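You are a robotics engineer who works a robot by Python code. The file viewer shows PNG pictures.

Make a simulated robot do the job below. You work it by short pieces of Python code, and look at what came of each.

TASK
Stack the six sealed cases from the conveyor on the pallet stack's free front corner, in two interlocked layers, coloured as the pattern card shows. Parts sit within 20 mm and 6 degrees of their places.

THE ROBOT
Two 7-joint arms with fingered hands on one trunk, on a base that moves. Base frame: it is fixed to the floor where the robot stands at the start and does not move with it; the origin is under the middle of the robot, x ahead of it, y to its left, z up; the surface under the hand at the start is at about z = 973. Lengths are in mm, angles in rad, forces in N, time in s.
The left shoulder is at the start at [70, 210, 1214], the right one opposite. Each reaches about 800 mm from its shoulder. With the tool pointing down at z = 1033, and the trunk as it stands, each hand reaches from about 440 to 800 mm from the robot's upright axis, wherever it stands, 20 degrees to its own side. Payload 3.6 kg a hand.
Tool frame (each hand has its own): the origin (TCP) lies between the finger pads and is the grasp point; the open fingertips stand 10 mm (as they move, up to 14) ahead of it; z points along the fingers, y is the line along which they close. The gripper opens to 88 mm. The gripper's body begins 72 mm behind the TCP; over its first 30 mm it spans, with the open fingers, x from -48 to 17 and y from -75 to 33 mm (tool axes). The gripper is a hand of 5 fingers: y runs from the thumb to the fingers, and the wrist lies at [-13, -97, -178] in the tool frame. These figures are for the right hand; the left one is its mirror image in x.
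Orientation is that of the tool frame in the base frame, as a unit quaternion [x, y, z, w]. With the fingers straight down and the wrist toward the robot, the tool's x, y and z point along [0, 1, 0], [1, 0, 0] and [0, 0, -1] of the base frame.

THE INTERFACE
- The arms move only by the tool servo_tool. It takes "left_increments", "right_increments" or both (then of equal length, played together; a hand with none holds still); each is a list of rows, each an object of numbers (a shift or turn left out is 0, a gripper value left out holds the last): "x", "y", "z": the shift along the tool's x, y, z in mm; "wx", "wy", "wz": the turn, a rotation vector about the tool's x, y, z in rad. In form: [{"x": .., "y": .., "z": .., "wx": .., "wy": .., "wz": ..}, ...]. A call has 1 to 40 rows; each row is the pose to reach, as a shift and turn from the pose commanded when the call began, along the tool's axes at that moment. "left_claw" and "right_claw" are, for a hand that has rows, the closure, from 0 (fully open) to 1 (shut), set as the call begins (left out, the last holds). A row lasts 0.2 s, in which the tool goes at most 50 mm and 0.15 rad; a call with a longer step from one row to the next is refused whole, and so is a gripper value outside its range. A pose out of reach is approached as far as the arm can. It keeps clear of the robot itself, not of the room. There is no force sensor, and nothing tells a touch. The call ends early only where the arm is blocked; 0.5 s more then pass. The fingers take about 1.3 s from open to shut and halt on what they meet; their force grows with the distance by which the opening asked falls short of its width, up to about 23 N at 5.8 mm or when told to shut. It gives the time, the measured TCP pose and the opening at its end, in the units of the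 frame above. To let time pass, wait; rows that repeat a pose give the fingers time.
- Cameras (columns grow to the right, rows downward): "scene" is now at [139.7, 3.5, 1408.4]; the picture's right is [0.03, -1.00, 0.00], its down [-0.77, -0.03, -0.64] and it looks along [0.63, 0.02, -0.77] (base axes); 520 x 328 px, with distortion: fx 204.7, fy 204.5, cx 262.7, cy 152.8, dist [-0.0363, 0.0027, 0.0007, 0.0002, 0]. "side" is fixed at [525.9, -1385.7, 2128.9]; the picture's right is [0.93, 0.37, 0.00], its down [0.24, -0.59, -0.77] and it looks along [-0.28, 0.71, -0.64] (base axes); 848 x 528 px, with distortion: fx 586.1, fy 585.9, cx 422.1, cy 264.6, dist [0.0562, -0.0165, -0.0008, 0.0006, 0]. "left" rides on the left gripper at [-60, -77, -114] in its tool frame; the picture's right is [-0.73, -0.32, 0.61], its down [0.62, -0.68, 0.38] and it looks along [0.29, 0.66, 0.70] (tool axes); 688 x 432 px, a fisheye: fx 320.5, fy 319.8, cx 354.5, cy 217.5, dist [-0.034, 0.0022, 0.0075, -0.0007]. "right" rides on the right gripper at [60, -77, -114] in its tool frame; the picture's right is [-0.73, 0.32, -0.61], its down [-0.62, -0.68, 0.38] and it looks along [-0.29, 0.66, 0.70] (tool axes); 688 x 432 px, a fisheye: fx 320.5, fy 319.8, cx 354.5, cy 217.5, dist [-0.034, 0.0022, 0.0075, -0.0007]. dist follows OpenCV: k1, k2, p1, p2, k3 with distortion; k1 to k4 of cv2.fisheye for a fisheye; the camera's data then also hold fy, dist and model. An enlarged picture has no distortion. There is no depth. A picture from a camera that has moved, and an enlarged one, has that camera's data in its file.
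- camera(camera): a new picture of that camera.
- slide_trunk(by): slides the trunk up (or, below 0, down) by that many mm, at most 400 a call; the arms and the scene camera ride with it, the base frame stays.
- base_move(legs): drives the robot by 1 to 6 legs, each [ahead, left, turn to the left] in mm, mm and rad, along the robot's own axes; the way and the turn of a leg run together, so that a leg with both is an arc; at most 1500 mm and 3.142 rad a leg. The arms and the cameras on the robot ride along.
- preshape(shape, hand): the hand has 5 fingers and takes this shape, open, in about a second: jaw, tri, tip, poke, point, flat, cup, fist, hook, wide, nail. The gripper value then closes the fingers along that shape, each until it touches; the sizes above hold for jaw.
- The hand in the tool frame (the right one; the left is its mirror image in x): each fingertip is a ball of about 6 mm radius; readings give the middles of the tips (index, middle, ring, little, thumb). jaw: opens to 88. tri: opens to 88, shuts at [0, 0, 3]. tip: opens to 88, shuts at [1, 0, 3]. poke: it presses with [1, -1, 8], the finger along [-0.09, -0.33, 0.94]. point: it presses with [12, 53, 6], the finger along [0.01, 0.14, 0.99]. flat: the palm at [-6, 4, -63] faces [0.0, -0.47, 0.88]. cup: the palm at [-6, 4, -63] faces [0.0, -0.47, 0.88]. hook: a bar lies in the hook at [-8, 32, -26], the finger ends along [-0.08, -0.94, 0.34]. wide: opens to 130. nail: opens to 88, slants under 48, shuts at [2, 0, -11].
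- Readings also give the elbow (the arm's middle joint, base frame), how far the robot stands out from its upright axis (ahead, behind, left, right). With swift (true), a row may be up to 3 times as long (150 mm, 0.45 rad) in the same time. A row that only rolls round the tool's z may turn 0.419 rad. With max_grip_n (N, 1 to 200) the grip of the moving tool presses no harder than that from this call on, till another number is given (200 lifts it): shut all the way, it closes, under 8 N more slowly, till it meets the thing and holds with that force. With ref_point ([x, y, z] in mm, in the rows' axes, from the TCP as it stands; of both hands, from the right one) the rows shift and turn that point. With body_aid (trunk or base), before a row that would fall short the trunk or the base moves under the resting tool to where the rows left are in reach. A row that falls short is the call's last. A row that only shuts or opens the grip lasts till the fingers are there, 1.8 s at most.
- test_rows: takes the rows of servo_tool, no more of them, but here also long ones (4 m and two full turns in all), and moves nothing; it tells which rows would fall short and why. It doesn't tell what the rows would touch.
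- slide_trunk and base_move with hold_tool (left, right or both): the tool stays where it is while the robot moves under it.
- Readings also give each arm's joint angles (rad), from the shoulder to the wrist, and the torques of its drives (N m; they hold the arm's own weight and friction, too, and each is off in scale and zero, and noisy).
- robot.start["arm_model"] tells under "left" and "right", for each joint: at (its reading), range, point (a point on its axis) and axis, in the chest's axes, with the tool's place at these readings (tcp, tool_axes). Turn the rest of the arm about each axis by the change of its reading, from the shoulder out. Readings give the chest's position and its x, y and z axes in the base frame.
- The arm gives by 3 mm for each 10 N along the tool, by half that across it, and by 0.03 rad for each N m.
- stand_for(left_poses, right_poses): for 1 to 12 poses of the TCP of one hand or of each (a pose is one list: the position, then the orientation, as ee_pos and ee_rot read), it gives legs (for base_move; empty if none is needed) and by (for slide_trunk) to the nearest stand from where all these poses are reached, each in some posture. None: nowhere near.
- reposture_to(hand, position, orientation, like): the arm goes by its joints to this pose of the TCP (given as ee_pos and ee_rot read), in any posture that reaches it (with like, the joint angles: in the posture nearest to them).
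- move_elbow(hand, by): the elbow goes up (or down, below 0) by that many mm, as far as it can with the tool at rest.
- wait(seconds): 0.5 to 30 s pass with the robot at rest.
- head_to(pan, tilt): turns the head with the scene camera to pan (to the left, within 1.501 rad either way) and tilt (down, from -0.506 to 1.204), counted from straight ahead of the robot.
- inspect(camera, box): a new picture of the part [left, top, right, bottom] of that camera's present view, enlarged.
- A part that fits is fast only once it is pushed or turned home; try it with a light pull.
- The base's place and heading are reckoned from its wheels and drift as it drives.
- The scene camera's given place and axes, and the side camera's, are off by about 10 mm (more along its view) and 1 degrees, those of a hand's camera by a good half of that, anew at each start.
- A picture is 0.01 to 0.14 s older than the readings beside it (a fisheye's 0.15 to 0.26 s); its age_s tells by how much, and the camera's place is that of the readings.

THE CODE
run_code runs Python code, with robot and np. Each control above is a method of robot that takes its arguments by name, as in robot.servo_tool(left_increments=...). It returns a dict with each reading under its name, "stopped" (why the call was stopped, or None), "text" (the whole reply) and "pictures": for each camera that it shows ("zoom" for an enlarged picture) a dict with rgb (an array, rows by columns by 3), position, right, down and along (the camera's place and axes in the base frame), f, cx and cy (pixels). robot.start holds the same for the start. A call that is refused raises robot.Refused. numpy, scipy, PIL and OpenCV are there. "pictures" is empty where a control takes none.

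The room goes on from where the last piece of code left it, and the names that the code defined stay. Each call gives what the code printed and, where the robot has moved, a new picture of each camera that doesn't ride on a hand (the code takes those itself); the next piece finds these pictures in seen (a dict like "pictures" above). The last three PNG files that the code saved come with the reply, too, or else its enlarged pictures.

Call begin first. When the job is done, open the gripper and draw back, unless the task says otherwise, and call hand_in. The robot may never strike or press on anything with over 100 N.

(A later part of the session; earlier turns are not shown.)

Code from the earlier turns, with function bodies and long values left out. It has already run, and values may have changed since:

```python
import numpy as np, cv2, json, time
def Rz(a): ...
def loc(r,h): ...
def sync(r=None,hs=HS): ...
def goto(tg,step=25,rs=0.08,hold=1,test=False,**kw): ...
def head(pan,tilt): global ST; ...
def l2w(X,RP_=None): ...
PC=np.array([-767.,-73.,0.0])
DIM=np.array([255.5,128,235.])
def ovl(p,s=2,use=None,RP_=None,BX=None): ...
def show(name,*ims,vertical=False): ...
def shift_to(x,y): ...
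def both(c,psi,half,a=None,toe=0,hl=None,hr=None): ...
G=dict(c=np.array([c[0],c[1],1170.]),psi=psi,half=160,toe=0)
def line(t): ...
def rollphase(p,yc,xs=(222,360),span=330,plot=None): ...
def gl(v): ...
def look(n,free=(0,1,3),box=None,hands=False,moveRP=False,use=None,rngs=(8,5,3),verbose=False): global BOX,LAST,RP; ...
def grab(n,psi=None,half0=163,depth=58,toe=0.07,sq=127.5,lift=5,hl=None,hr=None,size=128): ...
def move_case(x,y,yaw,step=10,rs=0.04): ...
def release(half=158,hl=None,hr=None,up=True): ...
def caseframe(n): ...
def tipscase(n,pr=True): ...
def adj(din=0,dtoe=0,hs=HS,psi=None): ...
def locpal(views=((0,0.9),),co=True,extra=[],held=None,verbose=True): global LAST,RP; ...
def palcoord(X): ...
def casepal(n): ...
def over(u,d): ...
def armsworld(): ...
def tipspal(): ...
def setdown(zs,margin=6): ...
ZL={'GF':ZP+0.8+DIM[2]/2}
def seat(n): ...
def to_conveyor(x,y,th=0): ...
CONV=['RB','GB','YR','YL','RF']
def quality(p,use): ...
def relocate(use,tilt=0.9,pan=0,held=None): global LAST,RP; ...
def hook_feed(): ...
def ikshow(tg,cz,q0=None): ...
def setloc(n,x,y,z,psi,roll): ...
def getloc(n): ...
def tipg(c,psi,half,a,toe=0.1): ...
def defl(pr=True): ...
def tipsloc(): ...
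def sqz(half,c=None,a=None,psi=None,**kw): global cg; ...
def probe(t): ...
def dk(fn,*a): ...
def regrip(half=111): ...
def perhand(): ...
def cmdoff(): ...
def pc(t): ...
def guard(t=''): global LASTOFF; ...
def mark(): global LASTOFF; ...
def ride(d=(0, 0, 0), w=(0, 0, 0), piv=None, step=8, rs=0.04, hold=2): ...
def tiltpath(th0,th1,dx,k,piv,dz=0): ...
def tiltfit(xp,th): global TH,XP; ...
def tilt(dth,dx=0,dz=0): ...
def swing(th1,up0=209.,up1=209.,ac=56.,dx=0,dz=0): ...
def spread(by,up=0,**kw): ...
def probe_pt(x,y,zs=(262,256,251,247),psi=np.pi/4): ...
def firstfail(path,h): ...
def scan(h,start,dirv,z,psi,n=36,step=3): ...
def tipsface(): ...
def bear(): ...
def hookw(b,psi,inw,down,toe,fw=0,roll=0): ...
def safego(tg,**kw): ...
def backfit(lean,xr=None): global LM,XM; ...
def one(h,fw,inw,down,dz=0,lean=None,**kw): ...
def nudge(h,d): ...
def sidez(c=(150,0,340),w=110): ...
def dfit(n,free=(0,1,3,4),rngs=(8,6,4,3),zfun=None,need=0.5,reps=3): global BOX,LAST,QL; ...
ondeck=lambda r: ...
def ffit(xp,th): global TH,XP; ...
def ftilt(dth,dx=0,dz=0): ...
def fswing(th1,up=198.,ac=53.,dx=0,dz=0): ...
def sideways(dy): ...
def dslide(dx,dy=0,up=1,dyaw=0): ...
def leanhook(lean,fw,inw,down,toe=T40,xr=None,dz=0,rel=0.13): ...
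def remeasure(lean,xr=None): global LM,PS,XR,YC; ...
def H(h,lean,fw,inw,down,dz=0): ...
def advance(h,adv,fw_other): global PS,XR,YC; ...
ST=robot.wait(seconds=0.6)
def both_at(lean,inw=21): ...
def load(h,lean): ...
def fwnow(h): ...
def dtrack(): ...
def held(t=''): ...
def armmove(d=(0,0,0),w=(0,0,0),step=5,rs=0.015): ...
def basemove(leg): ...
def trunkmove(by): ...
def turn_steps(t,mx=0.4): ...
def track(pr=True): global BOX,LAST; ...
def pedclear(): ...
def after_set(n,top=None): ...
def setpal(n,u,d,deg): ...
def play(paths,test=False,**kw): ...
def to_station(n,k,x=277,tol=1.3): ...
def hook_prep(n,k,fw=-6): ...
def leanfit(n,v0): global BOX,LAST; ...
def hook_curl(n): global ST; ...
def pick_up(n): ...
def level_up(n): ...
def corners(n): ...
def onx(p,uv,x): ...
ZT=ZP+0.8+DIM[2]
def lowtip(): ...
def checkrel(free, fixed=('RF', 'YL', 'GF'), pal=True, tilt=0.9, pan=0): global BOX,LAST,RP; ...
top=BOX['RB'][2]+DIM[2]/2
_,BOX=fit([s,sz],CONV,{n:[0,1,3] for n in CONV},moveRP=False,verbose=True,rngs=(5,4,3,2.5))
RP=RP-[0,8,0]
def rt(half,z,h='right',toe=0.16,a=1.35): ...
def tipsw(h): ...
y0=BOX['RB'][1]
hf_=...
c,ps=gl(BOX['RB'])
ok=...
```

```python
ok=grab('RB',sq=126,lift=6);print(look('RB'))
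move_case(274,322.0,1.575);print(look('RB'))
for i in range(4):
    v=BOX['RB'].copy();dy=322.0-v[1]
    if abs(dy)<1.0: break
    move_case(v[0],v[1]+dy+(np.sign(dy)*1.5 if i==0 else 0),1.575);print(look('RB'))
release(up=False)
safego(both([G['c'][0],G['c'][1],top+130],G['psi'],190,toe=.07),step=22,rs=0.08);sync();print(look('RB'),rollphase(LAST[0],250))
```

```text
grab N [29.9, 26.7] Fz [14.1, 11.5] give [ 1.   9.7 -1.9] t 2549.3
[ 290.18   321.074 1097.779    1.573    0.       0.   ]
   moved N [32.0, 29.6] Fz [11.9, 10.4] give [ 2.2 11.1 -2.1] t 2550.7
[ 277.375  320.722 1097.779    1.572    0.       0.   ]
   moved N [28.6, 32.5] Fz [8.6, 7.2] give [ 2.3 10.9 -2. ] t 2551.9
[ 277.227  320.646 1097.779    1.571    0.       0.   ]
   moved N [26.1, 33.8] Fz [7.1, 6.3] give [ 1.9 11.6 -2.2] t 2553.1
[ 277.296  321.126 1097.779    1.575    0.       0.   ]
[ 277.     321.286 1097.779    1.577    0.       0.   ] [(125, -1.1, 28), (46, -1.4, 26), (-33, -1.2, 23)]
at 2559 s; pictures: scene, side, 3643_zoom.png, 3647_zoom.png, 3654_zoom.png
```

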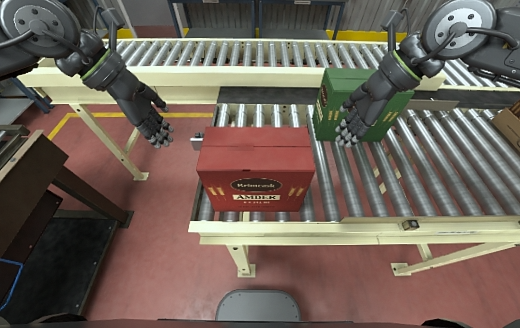

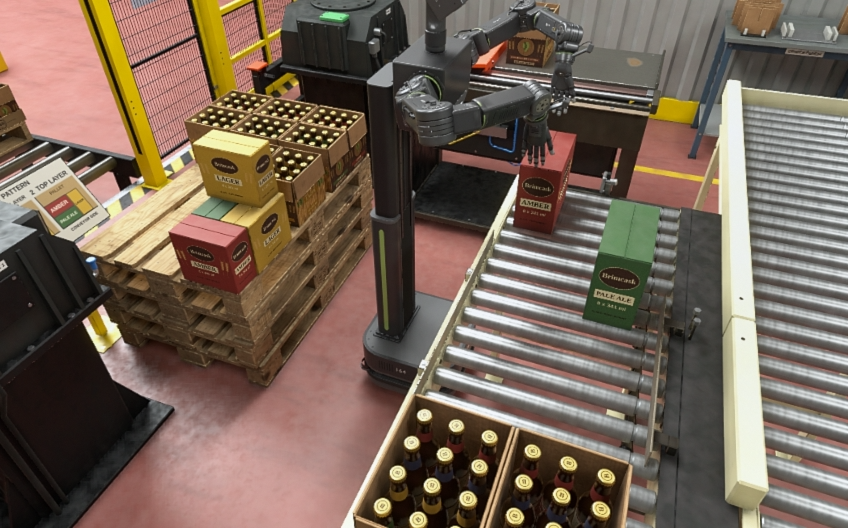

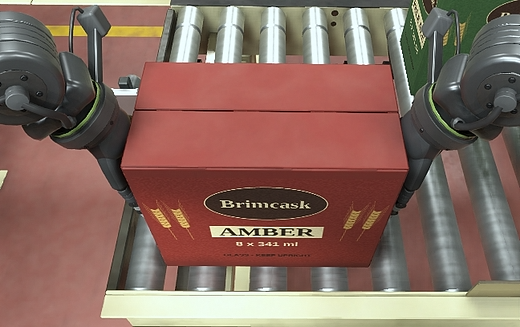

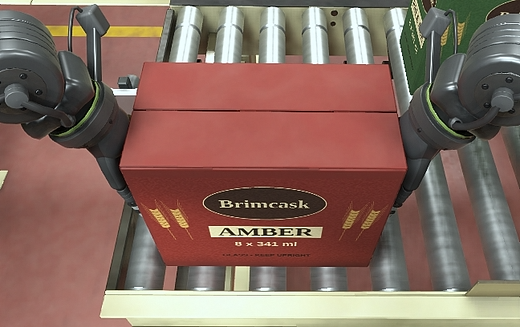

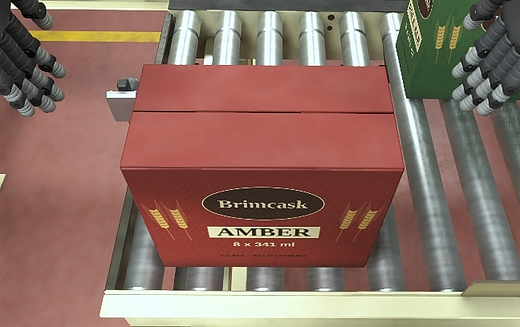

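```python
hook_prep('RB',2,fw=-5)
ok=hook_feed();print(ok)
if ok:
    q=hook_curl('RB')
    show('a.png',ovl(LAST[1],2,use=['RB']));show('b.png',np.hstack([ovl(LAST[2],1,use=['RB']),ovl(LAST[3],1,use=['RB'])]))
```

```text
start N [-0.0, 0.0] Fz [0.0, 0.0] give [-1.2  0.  -0. ] 
      l in [-23. -18. -23. -34. -32.] down [-15.  -7. -13. -33. -63.] fw [-1. 54.] | r in [-26. -20. -24. -35. -36.] down [-16.  -7. -15. -35. -65.] fw [-2. 51.]
tau -8 N [1.6, 0.5] Fz [-0.5, -1.8] give [ 0.2  0.2 -0.8] 
      l in [-16. -12. -16. -27. -25.] down [ -7.   1.  -5. -25. -56.] fw [-0. 54.] | r in [-20. -14. -18. -29. -30.] down [ -8.   1.  -6. -26. -56.] fw [ 0. 53.]
tau 0 N [1.5, 0.9] Fz [0.7, 0.3] give [-0.4  0.2 -0.1] 
      l in [-11.  -7. -11. -23. -21.] down [ -2.   6.   0. -20. -50.] fw [-1. 53.] | r in [-14.  -7. -12. -23. -24.] down [ -2.   4.  -1. -21. -50.] fw [ 0. 53.]
tau 7 N [1.2, 0.3] Fz [1.8, 1.0] give [-0.4 -1.   0.1] 
      l in [ -6.  -2.  -6. -18. -16.] down [  3.  11.   5. -15. -45.] fw [-1. 53.] | r in [ -8.   0.  -6. -17. -18.] down [  3.   9.   4. -16. -45.] fw [ 0. 53.]
tau 14 N [1.2, -0.1] Fz [0.5, 1.1] give [-0.9  0.3 -1.1] 
      l in [ -4.   1.  -4. -15. -13.] down [ 10.  18.  12.  -8. -38.] fw [-1. 53.] | r in [ -4.   3.  -2. -13. -14.] down [  9.  15.  10. -10. -39.] fw [-1. 52.]
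tau 20 N [-2.0, -1.1] Fz [-6.0, -1.9] give [-0.7 -0.9  1.1] 
      l in [ 2. 11.  2. -8. -9.] down [ 12.  16.  13.  -6. -36.] fw [ 1. 52.] | r in [ -1.   6.   1. -11. -12.] down [ 13.  20.  14.  -6. -35.] fw [-0. 52.]
tau 24 N [2.5, -1.6] Fz [-11.8, -1.7] give [-0.9  0.8  0.9] 
      l in [  2.   7.   4.  -8. -11.] down [ 15.  23.  14.  -3. -35.] fw [-1. 53.] | r in [  3.   9.   4.  -9. -11.] down [ 16.  23.  17.  -2. -32.] fw [-0. 52.]
tau 27 N [3.3, -1.3] Fz [-12.7, -2.7] give [-1.   1.4  2.6] 
      l in [  2.   9.   5.  -8. -11.] down [ 14.  22.  16.  -3. -35.] fw [ 0. 53.] | r in [ 7. 12.  6. -7. -9.] down [ 16.  25.  19.  -1. -30.] fw [-1. 51.]
True
preload N [9.8, 1.5] Fz [-1.4, -1.1] give [0.2 3.4 0.8] 
      l in [  5.   9.   5.  -6. -11.] down [ 15.  23.  17.  -3. -34.] fw [ 0. 53.] | r in [ 7. 17.  9. -3. -8.] down [ 16.  19.  16.  -2. -31.] fw [-0. 52.]
wide N [1.1, -2.2] Fz [-5.3, -6.9] give [0.2 0.3 2.2] 
      l in [21. 22. 19. -2. -9.] down [  -4.   -5.   -2.   -3. -141.] fw [-0.  8.] | r in [21. 22. 18. -2. -8.] down [  -2.   -6.   -1.   -2. -142.] fw [-0.  7.]
[ 252.946  320.092 1106.705    1.626   -0.17     0.   ] quality [0.88, 0.91, 0.28, 0.76]
l in [22. 22. 18. -4. -9.] down [   9.    6.    6.    3. -126.] fw [ 17.   4. -12. -25.  36.] toe 39.4 x [ 0.984 -0.049 -0.17 ]
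r in [21. 22. 19. -1. -9.] down [  10.    4.    6.    2. -129.] fw [  5.  -7. -20. -38.  22.] toe 39.0 x [ 0.986 -0.044 -0.16 ]
at 2584 s; pictures: scene, side, a.png, b.png
```

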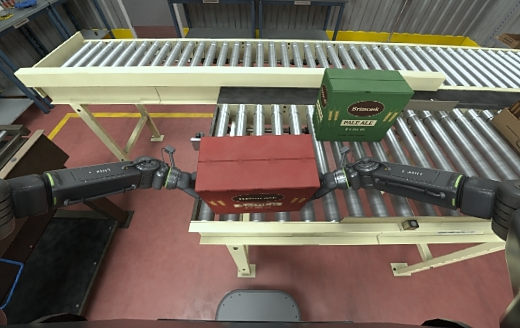

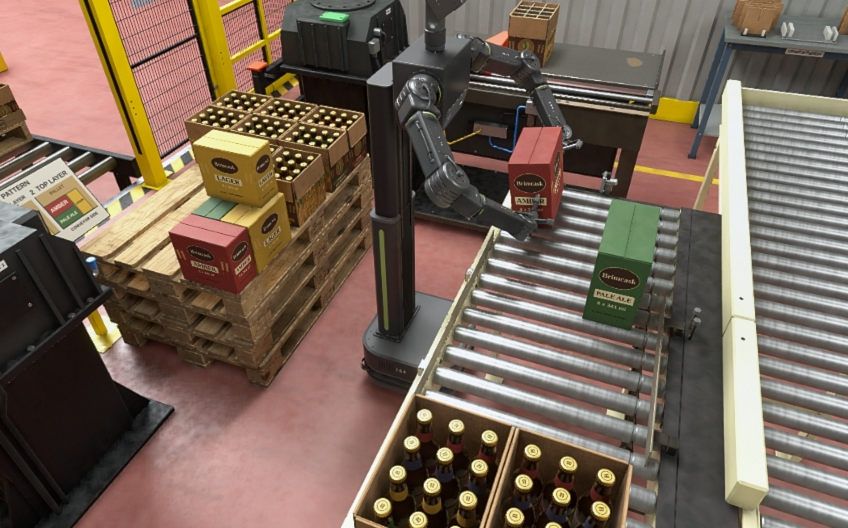

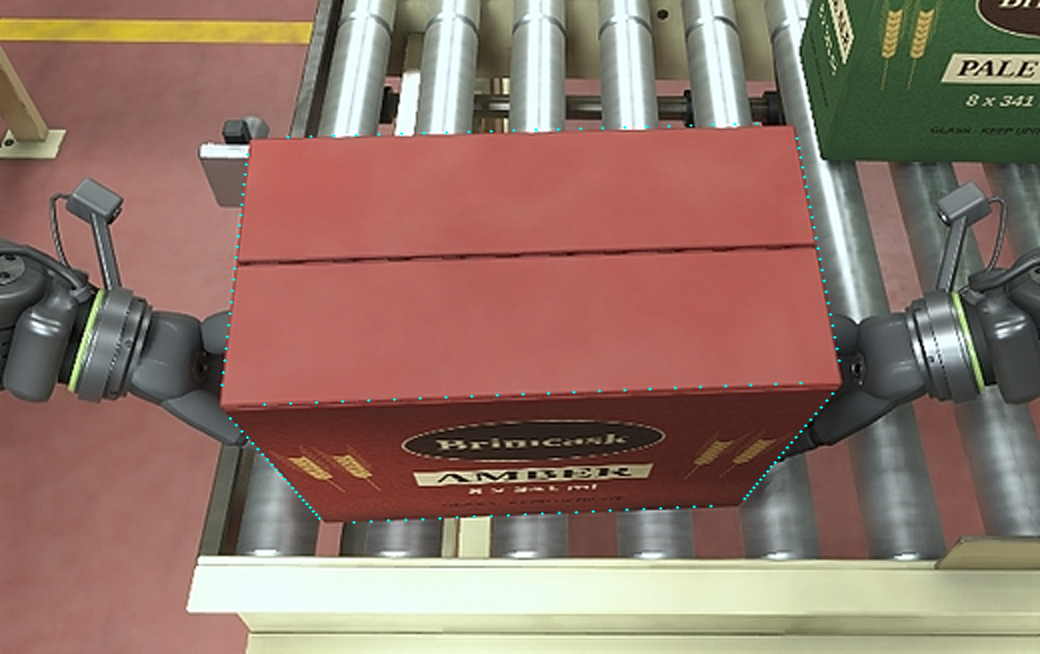

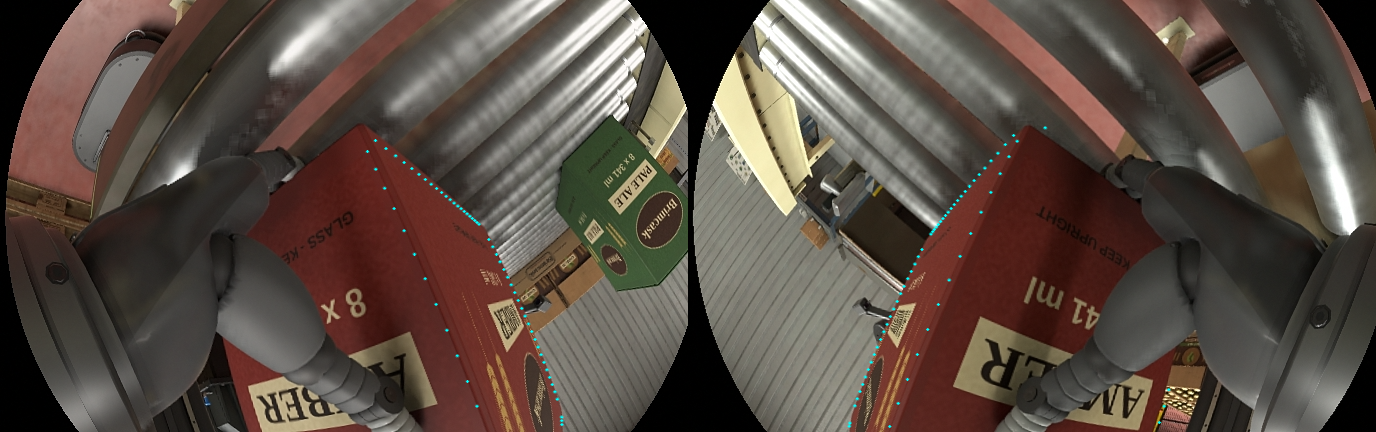

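```python
pick_up('RB')
level_up('RB')
CONV.remove('RB')
b,Rg=caseframe('RB');assert b[2]>1060
show('a.png',ovl(LAST[1],2,use=['RB']))
```

```text
snug1 N [10.0, 6.6] Fz [-2.5, -4.6] give [1.1 4.2 0.6] t 2585.6
   snug2 N [21.4, 16.6] Fz [-4.0, -1.6] give [-0.8  7.1  0.9] t 2586.8
   snug3 N [26.8, 19.8] Fz [-0.3, -5.8] give [-0.1  9.   1.5] t 2587.8
   arms [[-2.0, -8.0, 7.0], [-3.0, 11.0, 10.0]]
   up N [21.1, 18.4] Fz [23.7, 23.7] give [ 1.6 10.6 -8.3] t 2590.0
case bottom [ 443.2    8.6 1003.4] yaw 0.043 lean -0.134 tilt -0.011 rel [0.2 0.4 9. ] [-0.008 -0.157  0.028] quality [0.94, 0.94, 0.38, 0.76]
l in [20. 21. 18. -4. -5.] down [   9.    7.    6.    3. -128.] fw [ 16.   1. -12. -28.  34.] toe 37.9 x [ 0.986 -0.025 -0.164]
r in [19. 20. 18. -1. -3.] down [   9.    9.    7.    2. -128.] fw [  9.  -4. -19. -34.  26.] toe 36.6 x [ 0.989 -0.022 -0.148]
   arms [[-1.0, -10.0, 7.0], [-3.0, 12.0, 11.0]]
   upright N [25.8, 23.3] Fz [22.6, 22.9] give [ 0.7 11.9 -8.1] t 2592.4
case bottom [ 443.7   10.7 1031.6] yaw 0.058 lean -0.036 tilt -0.017 rel [1.3 2.4 7.3] [ 0.002 -0.16   0.039] quality [0.95, 1.0, 0.79, 0.8]
l in [21. 22. 17. -4. -5.] down [   8.    6.    7.    3. -129.] fw [ 16.   2. -13. -28.  35.] toe 38.1 x [ 0.985 -0.042 -0.164]
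r in [15. 17. 14. -2. -4.] down [   9.    6.    5.   -2. -131.] fw [  8.  -6. -20. -36.  24.] toe 35.6 x [ 0.987 -0.042 -0.154]
   arms [[-4.0, -10.0, 8.0], [-3.0, 12.0, 10.0]]
case bottom [ 444.6   10.9 1079.4] yaw 0.053 lean -0.028 tilt -0.017 rel [0.5 2.6 7.4] [ 0.007 -0.155  0.049] quality [0.91, 1.0, 0.62, 0.7]
l in [21. 22. 17. -4. -5.] down [   9.    7.    8.    4. -128.] fw [ 18.   4. -11. -26.  36.] toe 38.2 x [ 0.986 -0.044 -0.159]
r in [14. 16. 13. -3. -4.] down [   7.    6.    4.   -4. -132.] fw [  8.  -6. -21. -36.  23.] toe 35.1 x [ 0.988 -0.031 -0.149]
at 2595 s; pictures: scene, side, a.png
```

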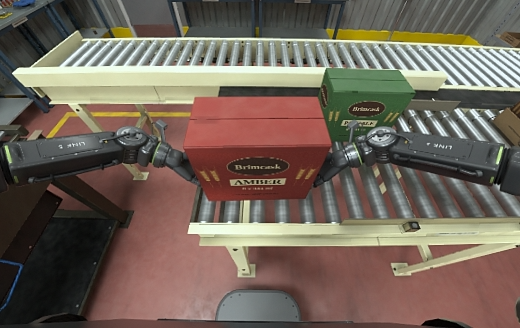

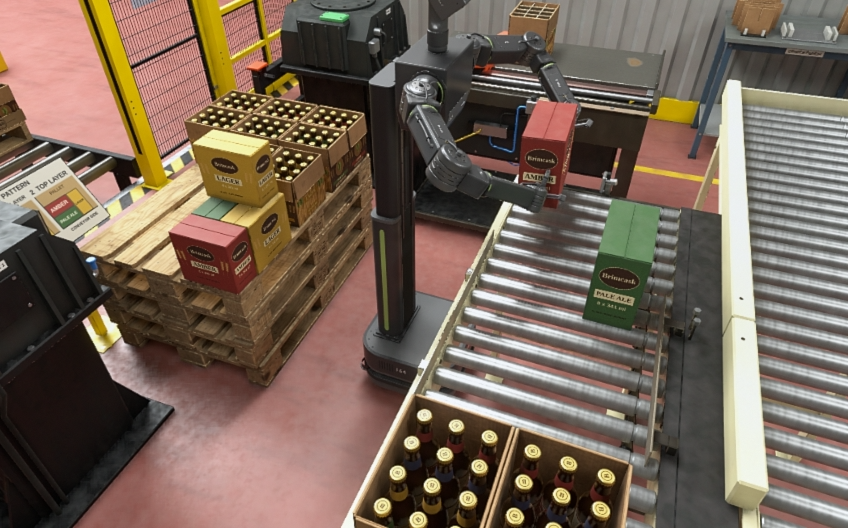

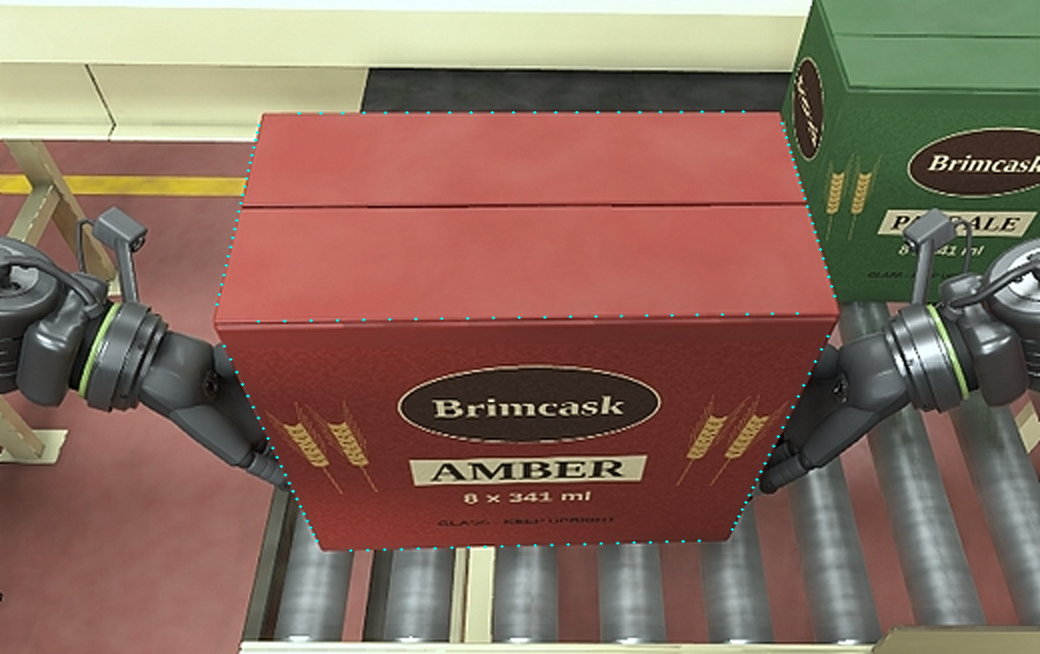

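```python
b,Rg=caseframe('RB');armmove([-6,-8,0],w=Rz(G['psi'])@[Rg[1,2],0,0]);track()
basemove([-175,0,0]);basemove([0,-270,0]);track();basemove([0,-270,0]);track()
```

```text
arms [[-2.0, -12.0, 9.0], [-2.0, 12.0, 11.0]]
case bottom [ 437.4    2.2 1079.3] yaw 0.043 lean -0.039 tilt 0.006 rel [0.3 1.  8.1] [ 0.004 -0.164  0.031] quality [0.9, 1.0, 0.95, 0.74]
l in [19. 19. 16. -6. -8.] down [  10.    8.    7.    4. -128.] fw [ 16.   2. -12. -28.  35.] toe 38.0 x [ 0.985 -0.035 -0.17 ]
r in [16. 17. 14. -2. -4.] down [  10.    7.    6.   -3. -131.] fw [  8.  -4. -19. -34.  26.] toe 35.4 x [ 0.987 -0.023 -0.157]
drive None odo step [-173.     3.4] 0.001 RP [-341.824  318.101   -0.006]
    base offs [[-4.0, -10.0, 11.0], [-5.0, 11.0, 14.0]] N [28.1, 25.6] Fz [23.1, 24.4] t 2598.6
drive None odo step [   1.7 -269.5] 0.001 RP [-341.646   48.617   -0.005]
    base offs [[-2.0, -11.0, 14.0], [-3.0, 12.0, 15.0]] N [28.6, 26.0] Fz [23.5, 22.5] t 2609.6
case bottom [ 434.6    0.6 1078.5] yaw 0.041 lean -0.032 tilt 0.005 rel [1.5 1.9 7.3] [ 0.01  -0.159  0.032] quality [0.89, 0.99, 0.69, 0.8]
l in [19. 21. 18. -5. -6.] down [  11.    7.    6.    4. -128.] fw [ 14.   1. -13. -29.  33.] toe 37.9 x [ 0.986 -0.033 -0.162]
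r in [15. 17. 14. -2. -3.] down [   6.    5.    3.   -4. -133.] fw [  8.  -5. -20. -34.  23.] toe 35.5 x [ 0.988 -0.023 -0.154]
drive None odo step [  -1.7 -262.8] -0.005 RP [-344.635 -214.144   -0.01 ]
    base offs [[-2.0, -11.0, 13.0], [-4.0, 12.0, 16.0]] N [30.0, 27.0] Fz [22.0, 22.7] t 2620.3
case bottom [ 433.7   -0.8 1081.4] yaw 0.051 lean -0.030 tilt 0.001 rel [-0.8  2.9  7.1] [ 0.006 -0.154  0.034] quality [0.95, 0.89, 0.51, 0.79]
l in [22. 22. 18. -4. -6.] down [  10.    7.    6.    4. -128.] fw [ 17.   3. -11. -26.  35.] toe 38.3 x [ 0.987 -0.039 -0.157]
r in [14. 16. 13. -3. -4.] down [   8.    6.    5.   -4. -132.] fw [  9.  -3. -18. -31.  25.] toe 35.0 x [ 0.988 -0.033 -0.15 ]
at 2620 s; pictures: scene, side, 3723_zoom.png, 3733_zoom.png, 3740_zoom.png
```

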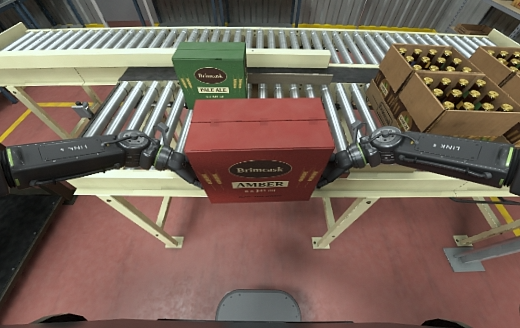

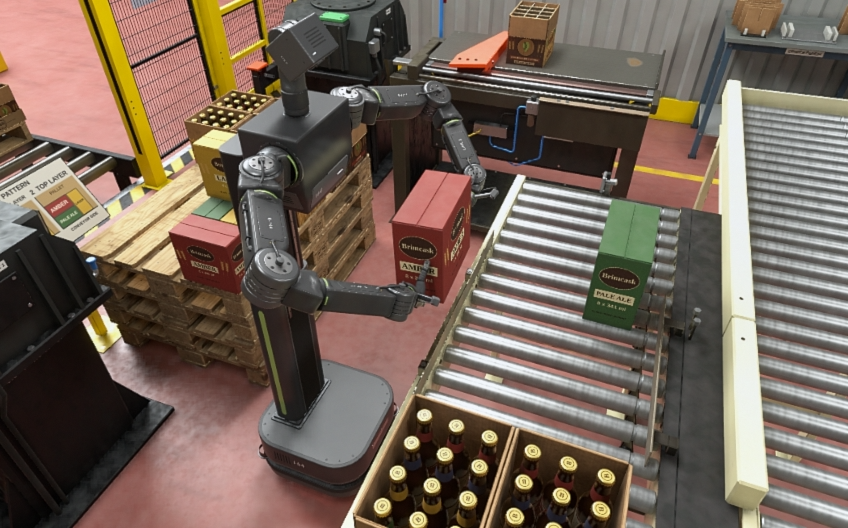

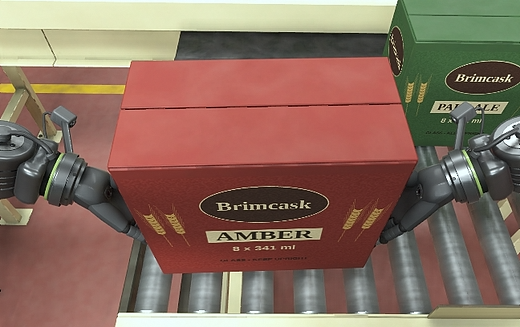

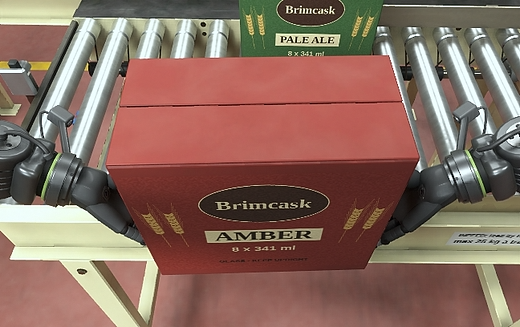

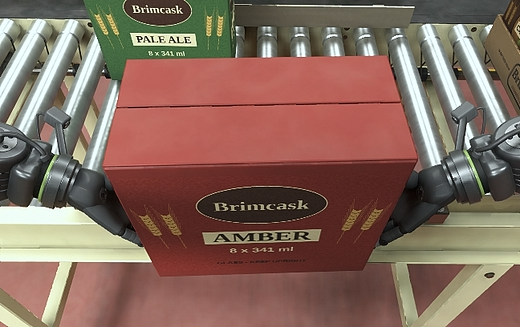

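```python
turn_steps((1.2,));track()
turn_steps((1.34,));track()
relocate(['pal','GF','YL','RF','YR'],pan=0.7,held='RB');guard('head');head(0,0.9);guard('head');held()
print(casepal('RB'),over(48,46))
```

```text
drive None odo step [1.1 1.8] 0.408 RP [-343.554 -212.319    0.398]
    base offs [[-3.0, -11.0, 14.0], [-3.0, 12.0, 15.0]] N [29.0, 27.3] Fz [23.4, 22.5] t 2626.5
drive None odo step [-1.  -0.3] 0.402 RP [-344.361 -212.959    0.8  ]
    base offs [[-3.0, -12.0, 14.0], [-3.0, 12.0, 13.0]] N [30.7, 26.7] Fz [20.7, 22.3] t 2631.7
drive None odo step [-5.6 -0.6] 0.414 RP [-347.813 -217.374    1.214]
    base offs [[-1.0, -11.0, 13.0], [-3.0, 12.0, 14.0]] N [31.3, 28.0] Fz [22.0, 21.7] t 2637.9
case bottom [ 437.7   -2.5 1088. ] yaw 0.049 lean -0.037 tilt 0.001 rel [0.9 1.4 6.4] [ 0.016 -0.161  0.034] quality [0.99, 0.95, 0.41, 0.76]
l in [19. 20. 17. -5. -6.] down [  11.    7.    6.    3. -129.] fw [ 16.   2. -12. -28.  34.] toe 38.3 x [ 0.986 -0.038 -0.163]
r in [16. 17. 13. -2. -2.] down [   5.    4.    2.   -7. -134.] fw [  9.  -5. -20. -32.  24.] toe 35.2 x [ 0.987 -0.029 -0.157]
drive None odo step [4.1 1.6] 0.34 RP [-347.853 -213.027    1.554]
    base offs [[-2.0, -11.0, 14.0], [-3.0, 14.0, 14.0]] N [29.7, 28.4] Fz [22.1, 22.2] t 2643.4
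drive None odo step [-3.7 -2.1] 0.345 RP [-345.838 -216.785    1.899]
    base offs [[-2.0, -11.0, 13.0], [-4.0, 12.0, 14.0]] N [29.8, 28.0] Fz [21.4, 21.7] t 2649.0
drive None odo step [-0.8 -0.1] 0.354 RP [-345.475 -217.476    2.253]
    base offs [[-4.0, -11.0, 13.0], [-3.0, 13.0, 14.0]] N [30.1, 26.9] Fz [19.6, 22.7] t 2654.1
drive None odo step [-0.  -2.7] 0.342 RP [-343.355 -215.757    2.595]
    base offs [[-2.0, -12.0, 14.0], [-4.0, 10.0, 16.0]] N [31.5, 28.3] Fz [20.9, 21.9] t 2658.7
case bottom [ 435.9    2.2 1096.8] yaw 0.045 lean -0.034 tilt 0.002 rel [-0.4  3.3  6.7] [ 0.01  -0.16   0.031] quality [0.96, 0.89, 0.69, 0.95]
l in [22. 23. 20. -3. -6.] down [   9.    7.    6.    3. -128.] fw [ 17.   3. -11. -27.  35.] toe 38.3 x [ 0.986 -0.034 -0.162]
r in [14. 16. 12. -2. -4.] down [   6.    5.    3.   -6. -133.] fw [ 10.  -3. -18. -31.  27.] toe 35.0 x [ 0.987 -0.028 -0.156]
located [-337.193 -223.241    2.536] was [-343.355 -215.757    2.595] quality 0.76
    head offs [[-4.0, -10.0, 10.0], [-3.0, 13.0, 12.0]] N [30.7, 28.4] Fz [20.3, 21.3] t 2660.2
    head offs [[-4.0, -10.0, 10.0], [-3.0, 12.0, 12.0]] N [30.8, 29.2] Fz [20.4, 22.1] t 2661.7
[ 103.1  -67.  1096.8  -32.7   -1.9    0.2] [ 60.363 110.297   0.   ]
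at 2662 s; pictures: scene, side, 3754_zoom.png, 3770_zoom.png
```

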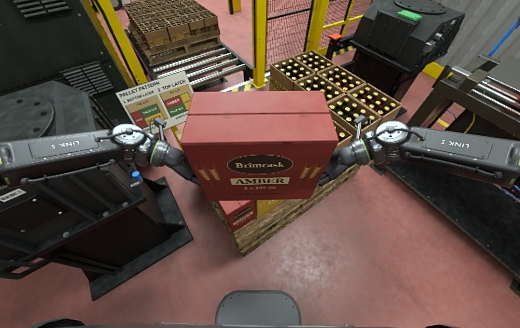

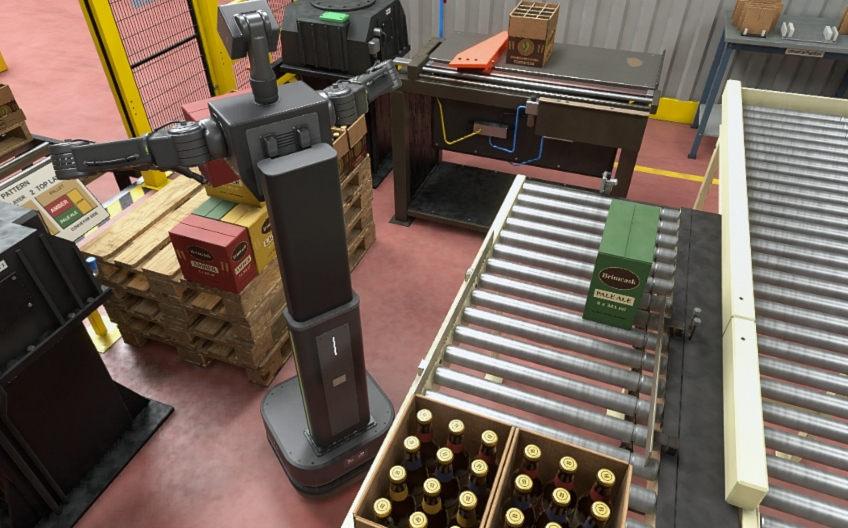

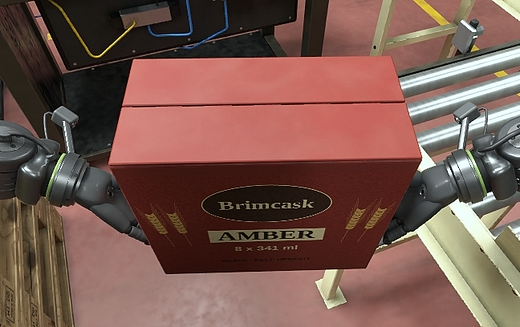

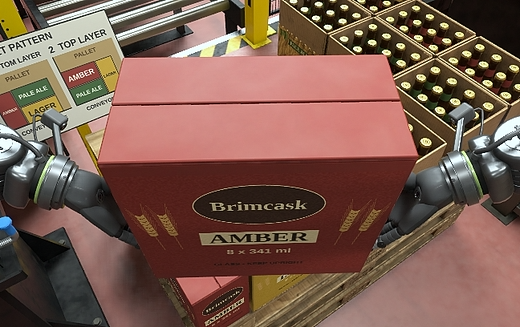

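```python
d=over(50,47);print(d,l2w(d))
basemove([d[0],d[1],0]);print('corner distance',np.hypot(RP[0]-PC[0],RP[1]-PC[1]))
armmove(w=[0,0,np.radians(-41-casepal('RB')[3])]);track()
locpal(views=((0.6,.8),(-.4,.8),(0,.9)),held='RB',extra=['GF','YL','RF','YR']);guard('head');held()
print(casepal('RB'),RP,[round(quality(p,['pal']),2) for p in LAST]);pedclear();armsworld();tipspal()
def campal(h='right'):
    p,R=loc(ST,h);X=l2w(p+R@np.array([60 if h=='right' else -60,-77,-114.]));print(h,'camera',palcoord(X).round(),round(X[2]))
campal()
show('a.png',ovl(LAST[1],2,use=['pal','GF','YL','RF','YR','RB']))
```

```text
[ 62.335 109.243   0.   ] [-450.644 -277.54     0.   ]
drive None odo step [ 64.5 106.9] 0.002 RP [-451.096 -274.364    2.538]
    base offs [[-2.0, -12.0, 13.0], [-3.0, 12.0, 15.0]] N [30.5, 28.3] Fz [22.0, 23.8] t 2667.4
corner distance 366.86890525319416
   arms [[-4.0, -11.0, 7.0], [-1.0, 13.0, 11.0]]
case bottom [ 433.8   -0.2 1104.3] yaw -0.100 lean -0.032 tilt 0.005 rel [-1.   3.5  6.1] [ 0.004 -0.156  0.036] quality [0.94, 0.89, 0.21, 1.0]
l in [21. 22. 19. -3. -5.] down [   8.    6.    5.    1. -130.] fw [ 17.   4. -10. -26.  35.] toe 38.4 x [ 0.987 -0.035 -0.159]
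r in [14. 15. 11. -4. -5.] down [   7.    5.    3.   -5. -132.] fw [ 10.  -3. -18. -31.  27.] toe 35.0 x [ 0.988 -0.022 -0.153]
fit n=537 med=0.26 inl=0.81 RP [-451.748 -274.815    2.538] {}
    head offs [[-5.0, -11.0, 8.0], [-1.0, 13.0, 11.0]] N [31.2, 31.4] Fz [20.7, 21.4] t 2674.9
[  52.6   45.7 1104.3  -40.9   -1.8    0.1] [-451.748 -274.815    2.538] [0.88, 0.83, 0.9]
left arm axis to pedestal (plan) 68 mm
left elbow [-926. -491. 1359.] wrist [-1019.  -244.  1233.]
right elbow [-362.  246. 1379.] wrist [-620.  200. 1248.]
left [[-16.0, 130.0], [-24.0, 118.0], [-36.0, 110.0], [-62.0, 111.0]]
right [[145.0, -21.0], [135.0, -31.0], [128.0, -44.0], [131.0, -64.0]]
right camera [280. -49.] 1225
at 2675 s; pictures: scene, side, a.png
```

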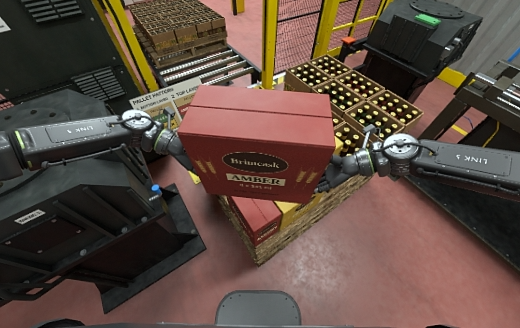

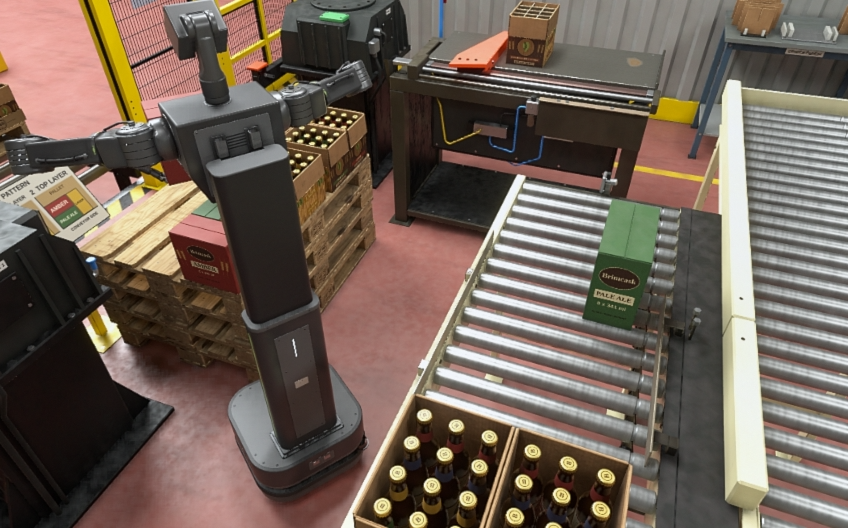

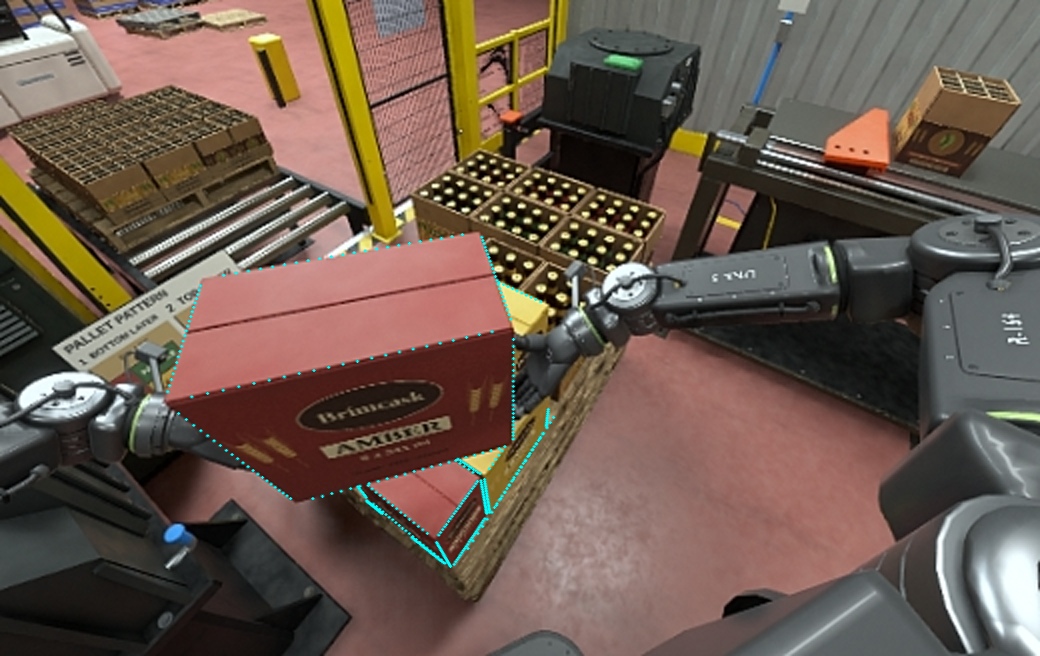

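```python
trunkmove(-160);track();print(casepal('RB'))
trunkmove(-100);track()
b,Rg=caseframe('RB')
armmove(over(52,48),w=Rz(G['psi'])@[Rg[1,2]*0.7,-Rg[0,2]*0.8,0]);track();print(casepal('RB'));tipspal();pedclear();campal()
setdown(ZT)
print(casepal('RB'));pc('down')
look('RB',free=range(6),rngs=(8,6,4,3),hands=True);print(casepal('RB'));tipscase('RB')
show('a.png',ovl(LAST[1],2,use=['RB','YR','RF','YL']));show('b.png',np.hstack([ovl(LAST[2],1,use=['RB','RF','YR']),ovl(LAST[3],1,use=['RB','YR','RF','YL'])]))
```

```text
trunk None -160 1247.6
    trunk offs [[-3.0, -10.0, 11.0], [-1.0, 12.0, 13.0]] N [29.7, 32.1] Fz [20.3, 18.3] t 2677.6
case bottom [433.4   0.5 944.7] yaw -0.099 lean -0.027 tilt 0.001 rel [-0.3  3.6  7. ] [ 0.01  -0.153  0.034] quality [0.95, 0.91, 0.46, 0.97]
l in [22. 23. 19. -2. -5.] down [  12.    7.    6.    3. -128.] fw [ 17.   3. -11. -27.  34.] toe 38.4 x [ 0.987 -0.036 -0.155]
r in [14. 15. 12. -2. -5.] down [   7.    5.    4.   -6. -133.] fw [ 10.  -4. -18. -32.  26.] toe 34.9 x [ 0.988 -0.023 -0.151]
[ 51.9  45.7 944.7 -40.9  -1.6  -0.1]
trunk None -100 1144.1
    trunk offs [[-3.0, -11.0, 10.0], [-0.0, 10.0, 12.0]] N [30.3, 31.7] Fz [20.2, 18.5] t 2679.6
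case bottom [433.2   0.6 844.8] yaw -0.101 lean -0.029 tilt 0.003 rel [-0.1  2.7  6.4] [ 0.011 -0.156  0.035] quality [0.94, 0.87, 0.21, 0.87]
l in [21. 22. 19. -3. -6.] down [  11.    7.    7.    2. -128.] fw [ 17.   3. -11. -27.  34.] toe 38.2 x [ 0.987 -0.031 -0.157]
r in [15. 16. 13. -1. -3.] down [   6.    4.    3.   -7. -133.] fw [  9.  -4. -19. -32.  28.] toe 35.1 x [ 0.988 -0.02  -0.154]
   arms [[-5.0, -12.0, 11.0], [0.0, 11.0, 12.0]]
case bottom [437.    2.  843.4] yaw -0.100 lean -0.012 tilt -0.005 rel [0.7 3.  5.5] [ 0.013 -0.159  0.041] quality [0.9, 0.69, 0.37, 0.59]
l in [21. 22. 18. -4. -7.] down [   8.    6.    5.    4. -129.] fw [ 16.   3. -10. -26.  35.] toe 38.5 x [ 0.986 -0.037 -0.16 ]
r in [15. 16. 13. -2. -3.] down [   4.    3.    1.   -8. -135.] fw [  8.  -5. -19. -33.  26.] toe 34.8 x [ 0.988 -0.025 -0.155]
[ 52.7  49.5 843.4 -40.9  -0.7  -0.4]
left [[-17.0, 132.0], [-25.0, 121.0], [-37.0, 113.0], [-63.0, 116.0]]
right [[143.0, -19.0], [134.0, -28.0], [127.0, -40.0], [129.0, -60.0]]
left arm axis to pedestal (plan) 66 mm
right camera [281. -44.] 963
   near N [27.3, 28.9] Fz [22.6, 21.2] give [  2.1  11.4 -11.8] t 2683.2
   lower N [28.2, 28.5] Fz [23.6, 21.7] give [  1.   11.2 -12.2] t 2684.2
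   lower N [27.9, 28.7] Fz [18.4, 18.1] give [  0.9  11.  -11. ] t 2685.2
   lower N [30.2, 29.4] Fz [16.2, 12.4] give [ 1.  11.8 -9.2] t 2686.2
   lower N [31.1, 30.1] Fz [8.5, 4.7] give [ 1.1 12.  -6.6] t 2687.2
   lower N [30.8, 32.0] Fz [-0.3, -4.8] give [ 1.4 10.4 -5.1] t 2688.2
[ 53.4  47.9 807.3 -40.8  -0.4  -0.6]
    down l real [-3.4 -9.6  3.6] mine [-3.3 -9.5  4.2] | r real [ 0.5 10.9  6.6] mine [-0.1 10.9  6.4] N [30.8, 32.0] t 2688.2
[ 51.6  48.7 810.7 -40.5  -0.1  -0.3]
l in [25. 25. 21. -1. -4.] down [   9.    9.    6.    4. -127.] fw [ 18.   4. -10. -25.  35.] toe 38.6 x [ 0.987 -0.039 -0.155]
r in [15. 15. 13. -2. -4.] down [   8.    7.    2.   -6. -130.] fw [  8.  -5. -19. -33.  27.] toe 34.1 x [ 0.988 -0.027 -0.15 ]
at 2688 s; pictures: scene, side, a.png, b.png
```

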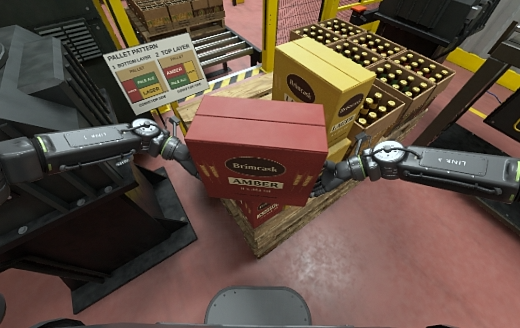

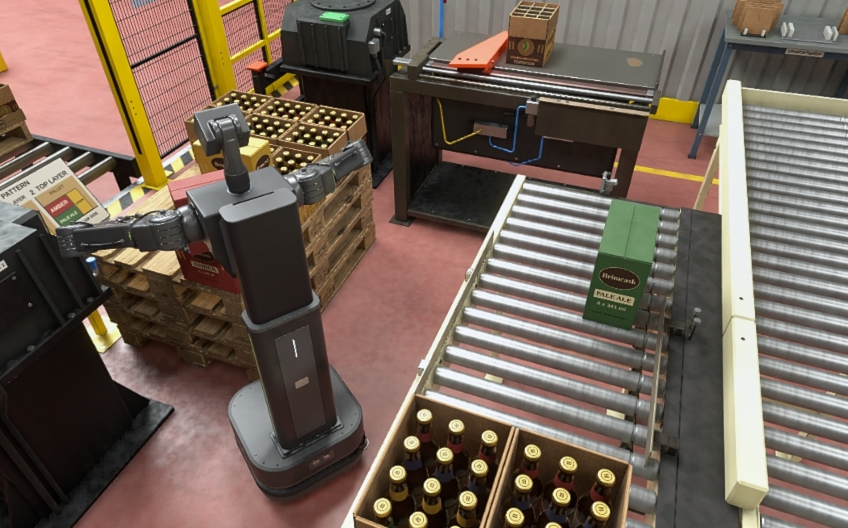

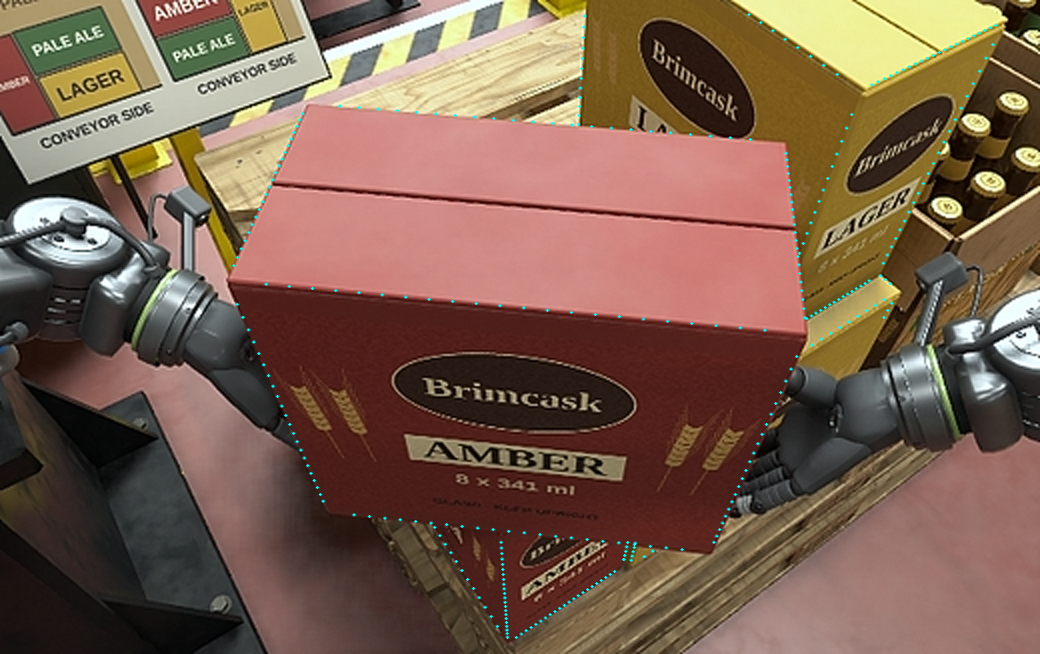

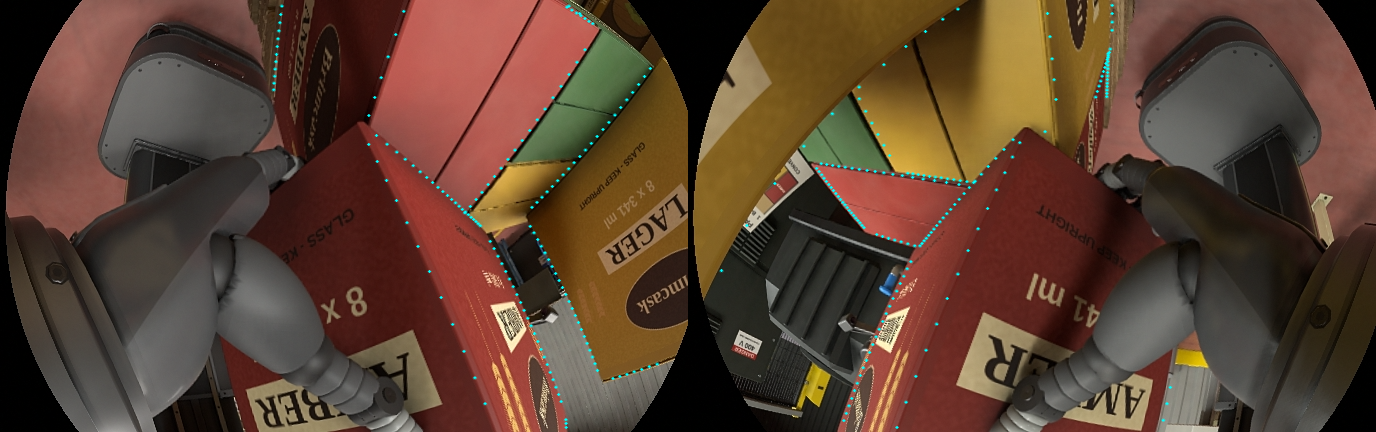

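```python
a=adj(-13,1.5);goto({h:(p-[0,0,4],R) for h,(p,R) in a.items()},step=4,hold=1);line('loose')
a=adj(-35,0);a['right']=adj(-27,0)['right'];goto(a,step=6,hold=2);sync();line('out');tipscase('RB');pedclear();armsworld()
ZL['RB']=ZT+DIM[2]/2
after_set('RB');print(lowtip())
checkrel(['RB'],fixed=('RF','YL','GF','YR'))
```

```text
loose N [5.5, 6.7] Fz [-0.8, -2.1] give [-1.   2.1 -2.6] t 2689.8
   out N [-0.0, 0.2] Fz [-0.6, -1.4] give [0. 0. 0.] t 2692.9
l in [-15. -15. -17. -38. -43.] down [  11.    9.    9.    5. -125.] fw [ 17.   3. -11. -26.  36.] toe 38.9 x [ 0.986 -0.046 -0.159]
r in [-16. -13. -16. -32. -36.] down [   5.    5.    3.   -3. -133.] fw [  7.  -6. -21. -36.  23.] toe 36.3 x [ 0.987 -0.04  -0.158]
left arm axis to pedestal (plan) 38 mm
left elbow [-919. -490. 1079.] wrist [-1048.  -270.   936.]
right elbow [-351.  240. 1098.] wrist [-602.  225.  948.]
trunk None 200 1348.0
[np.float64(1082.0), np.float64(1082.0)]
RB [ 50.8  48.6 -40.7]
RP [-452.333 -276.188    2.538] quality 0.91
at 2703 s; pictures: scene, side, a.png
```

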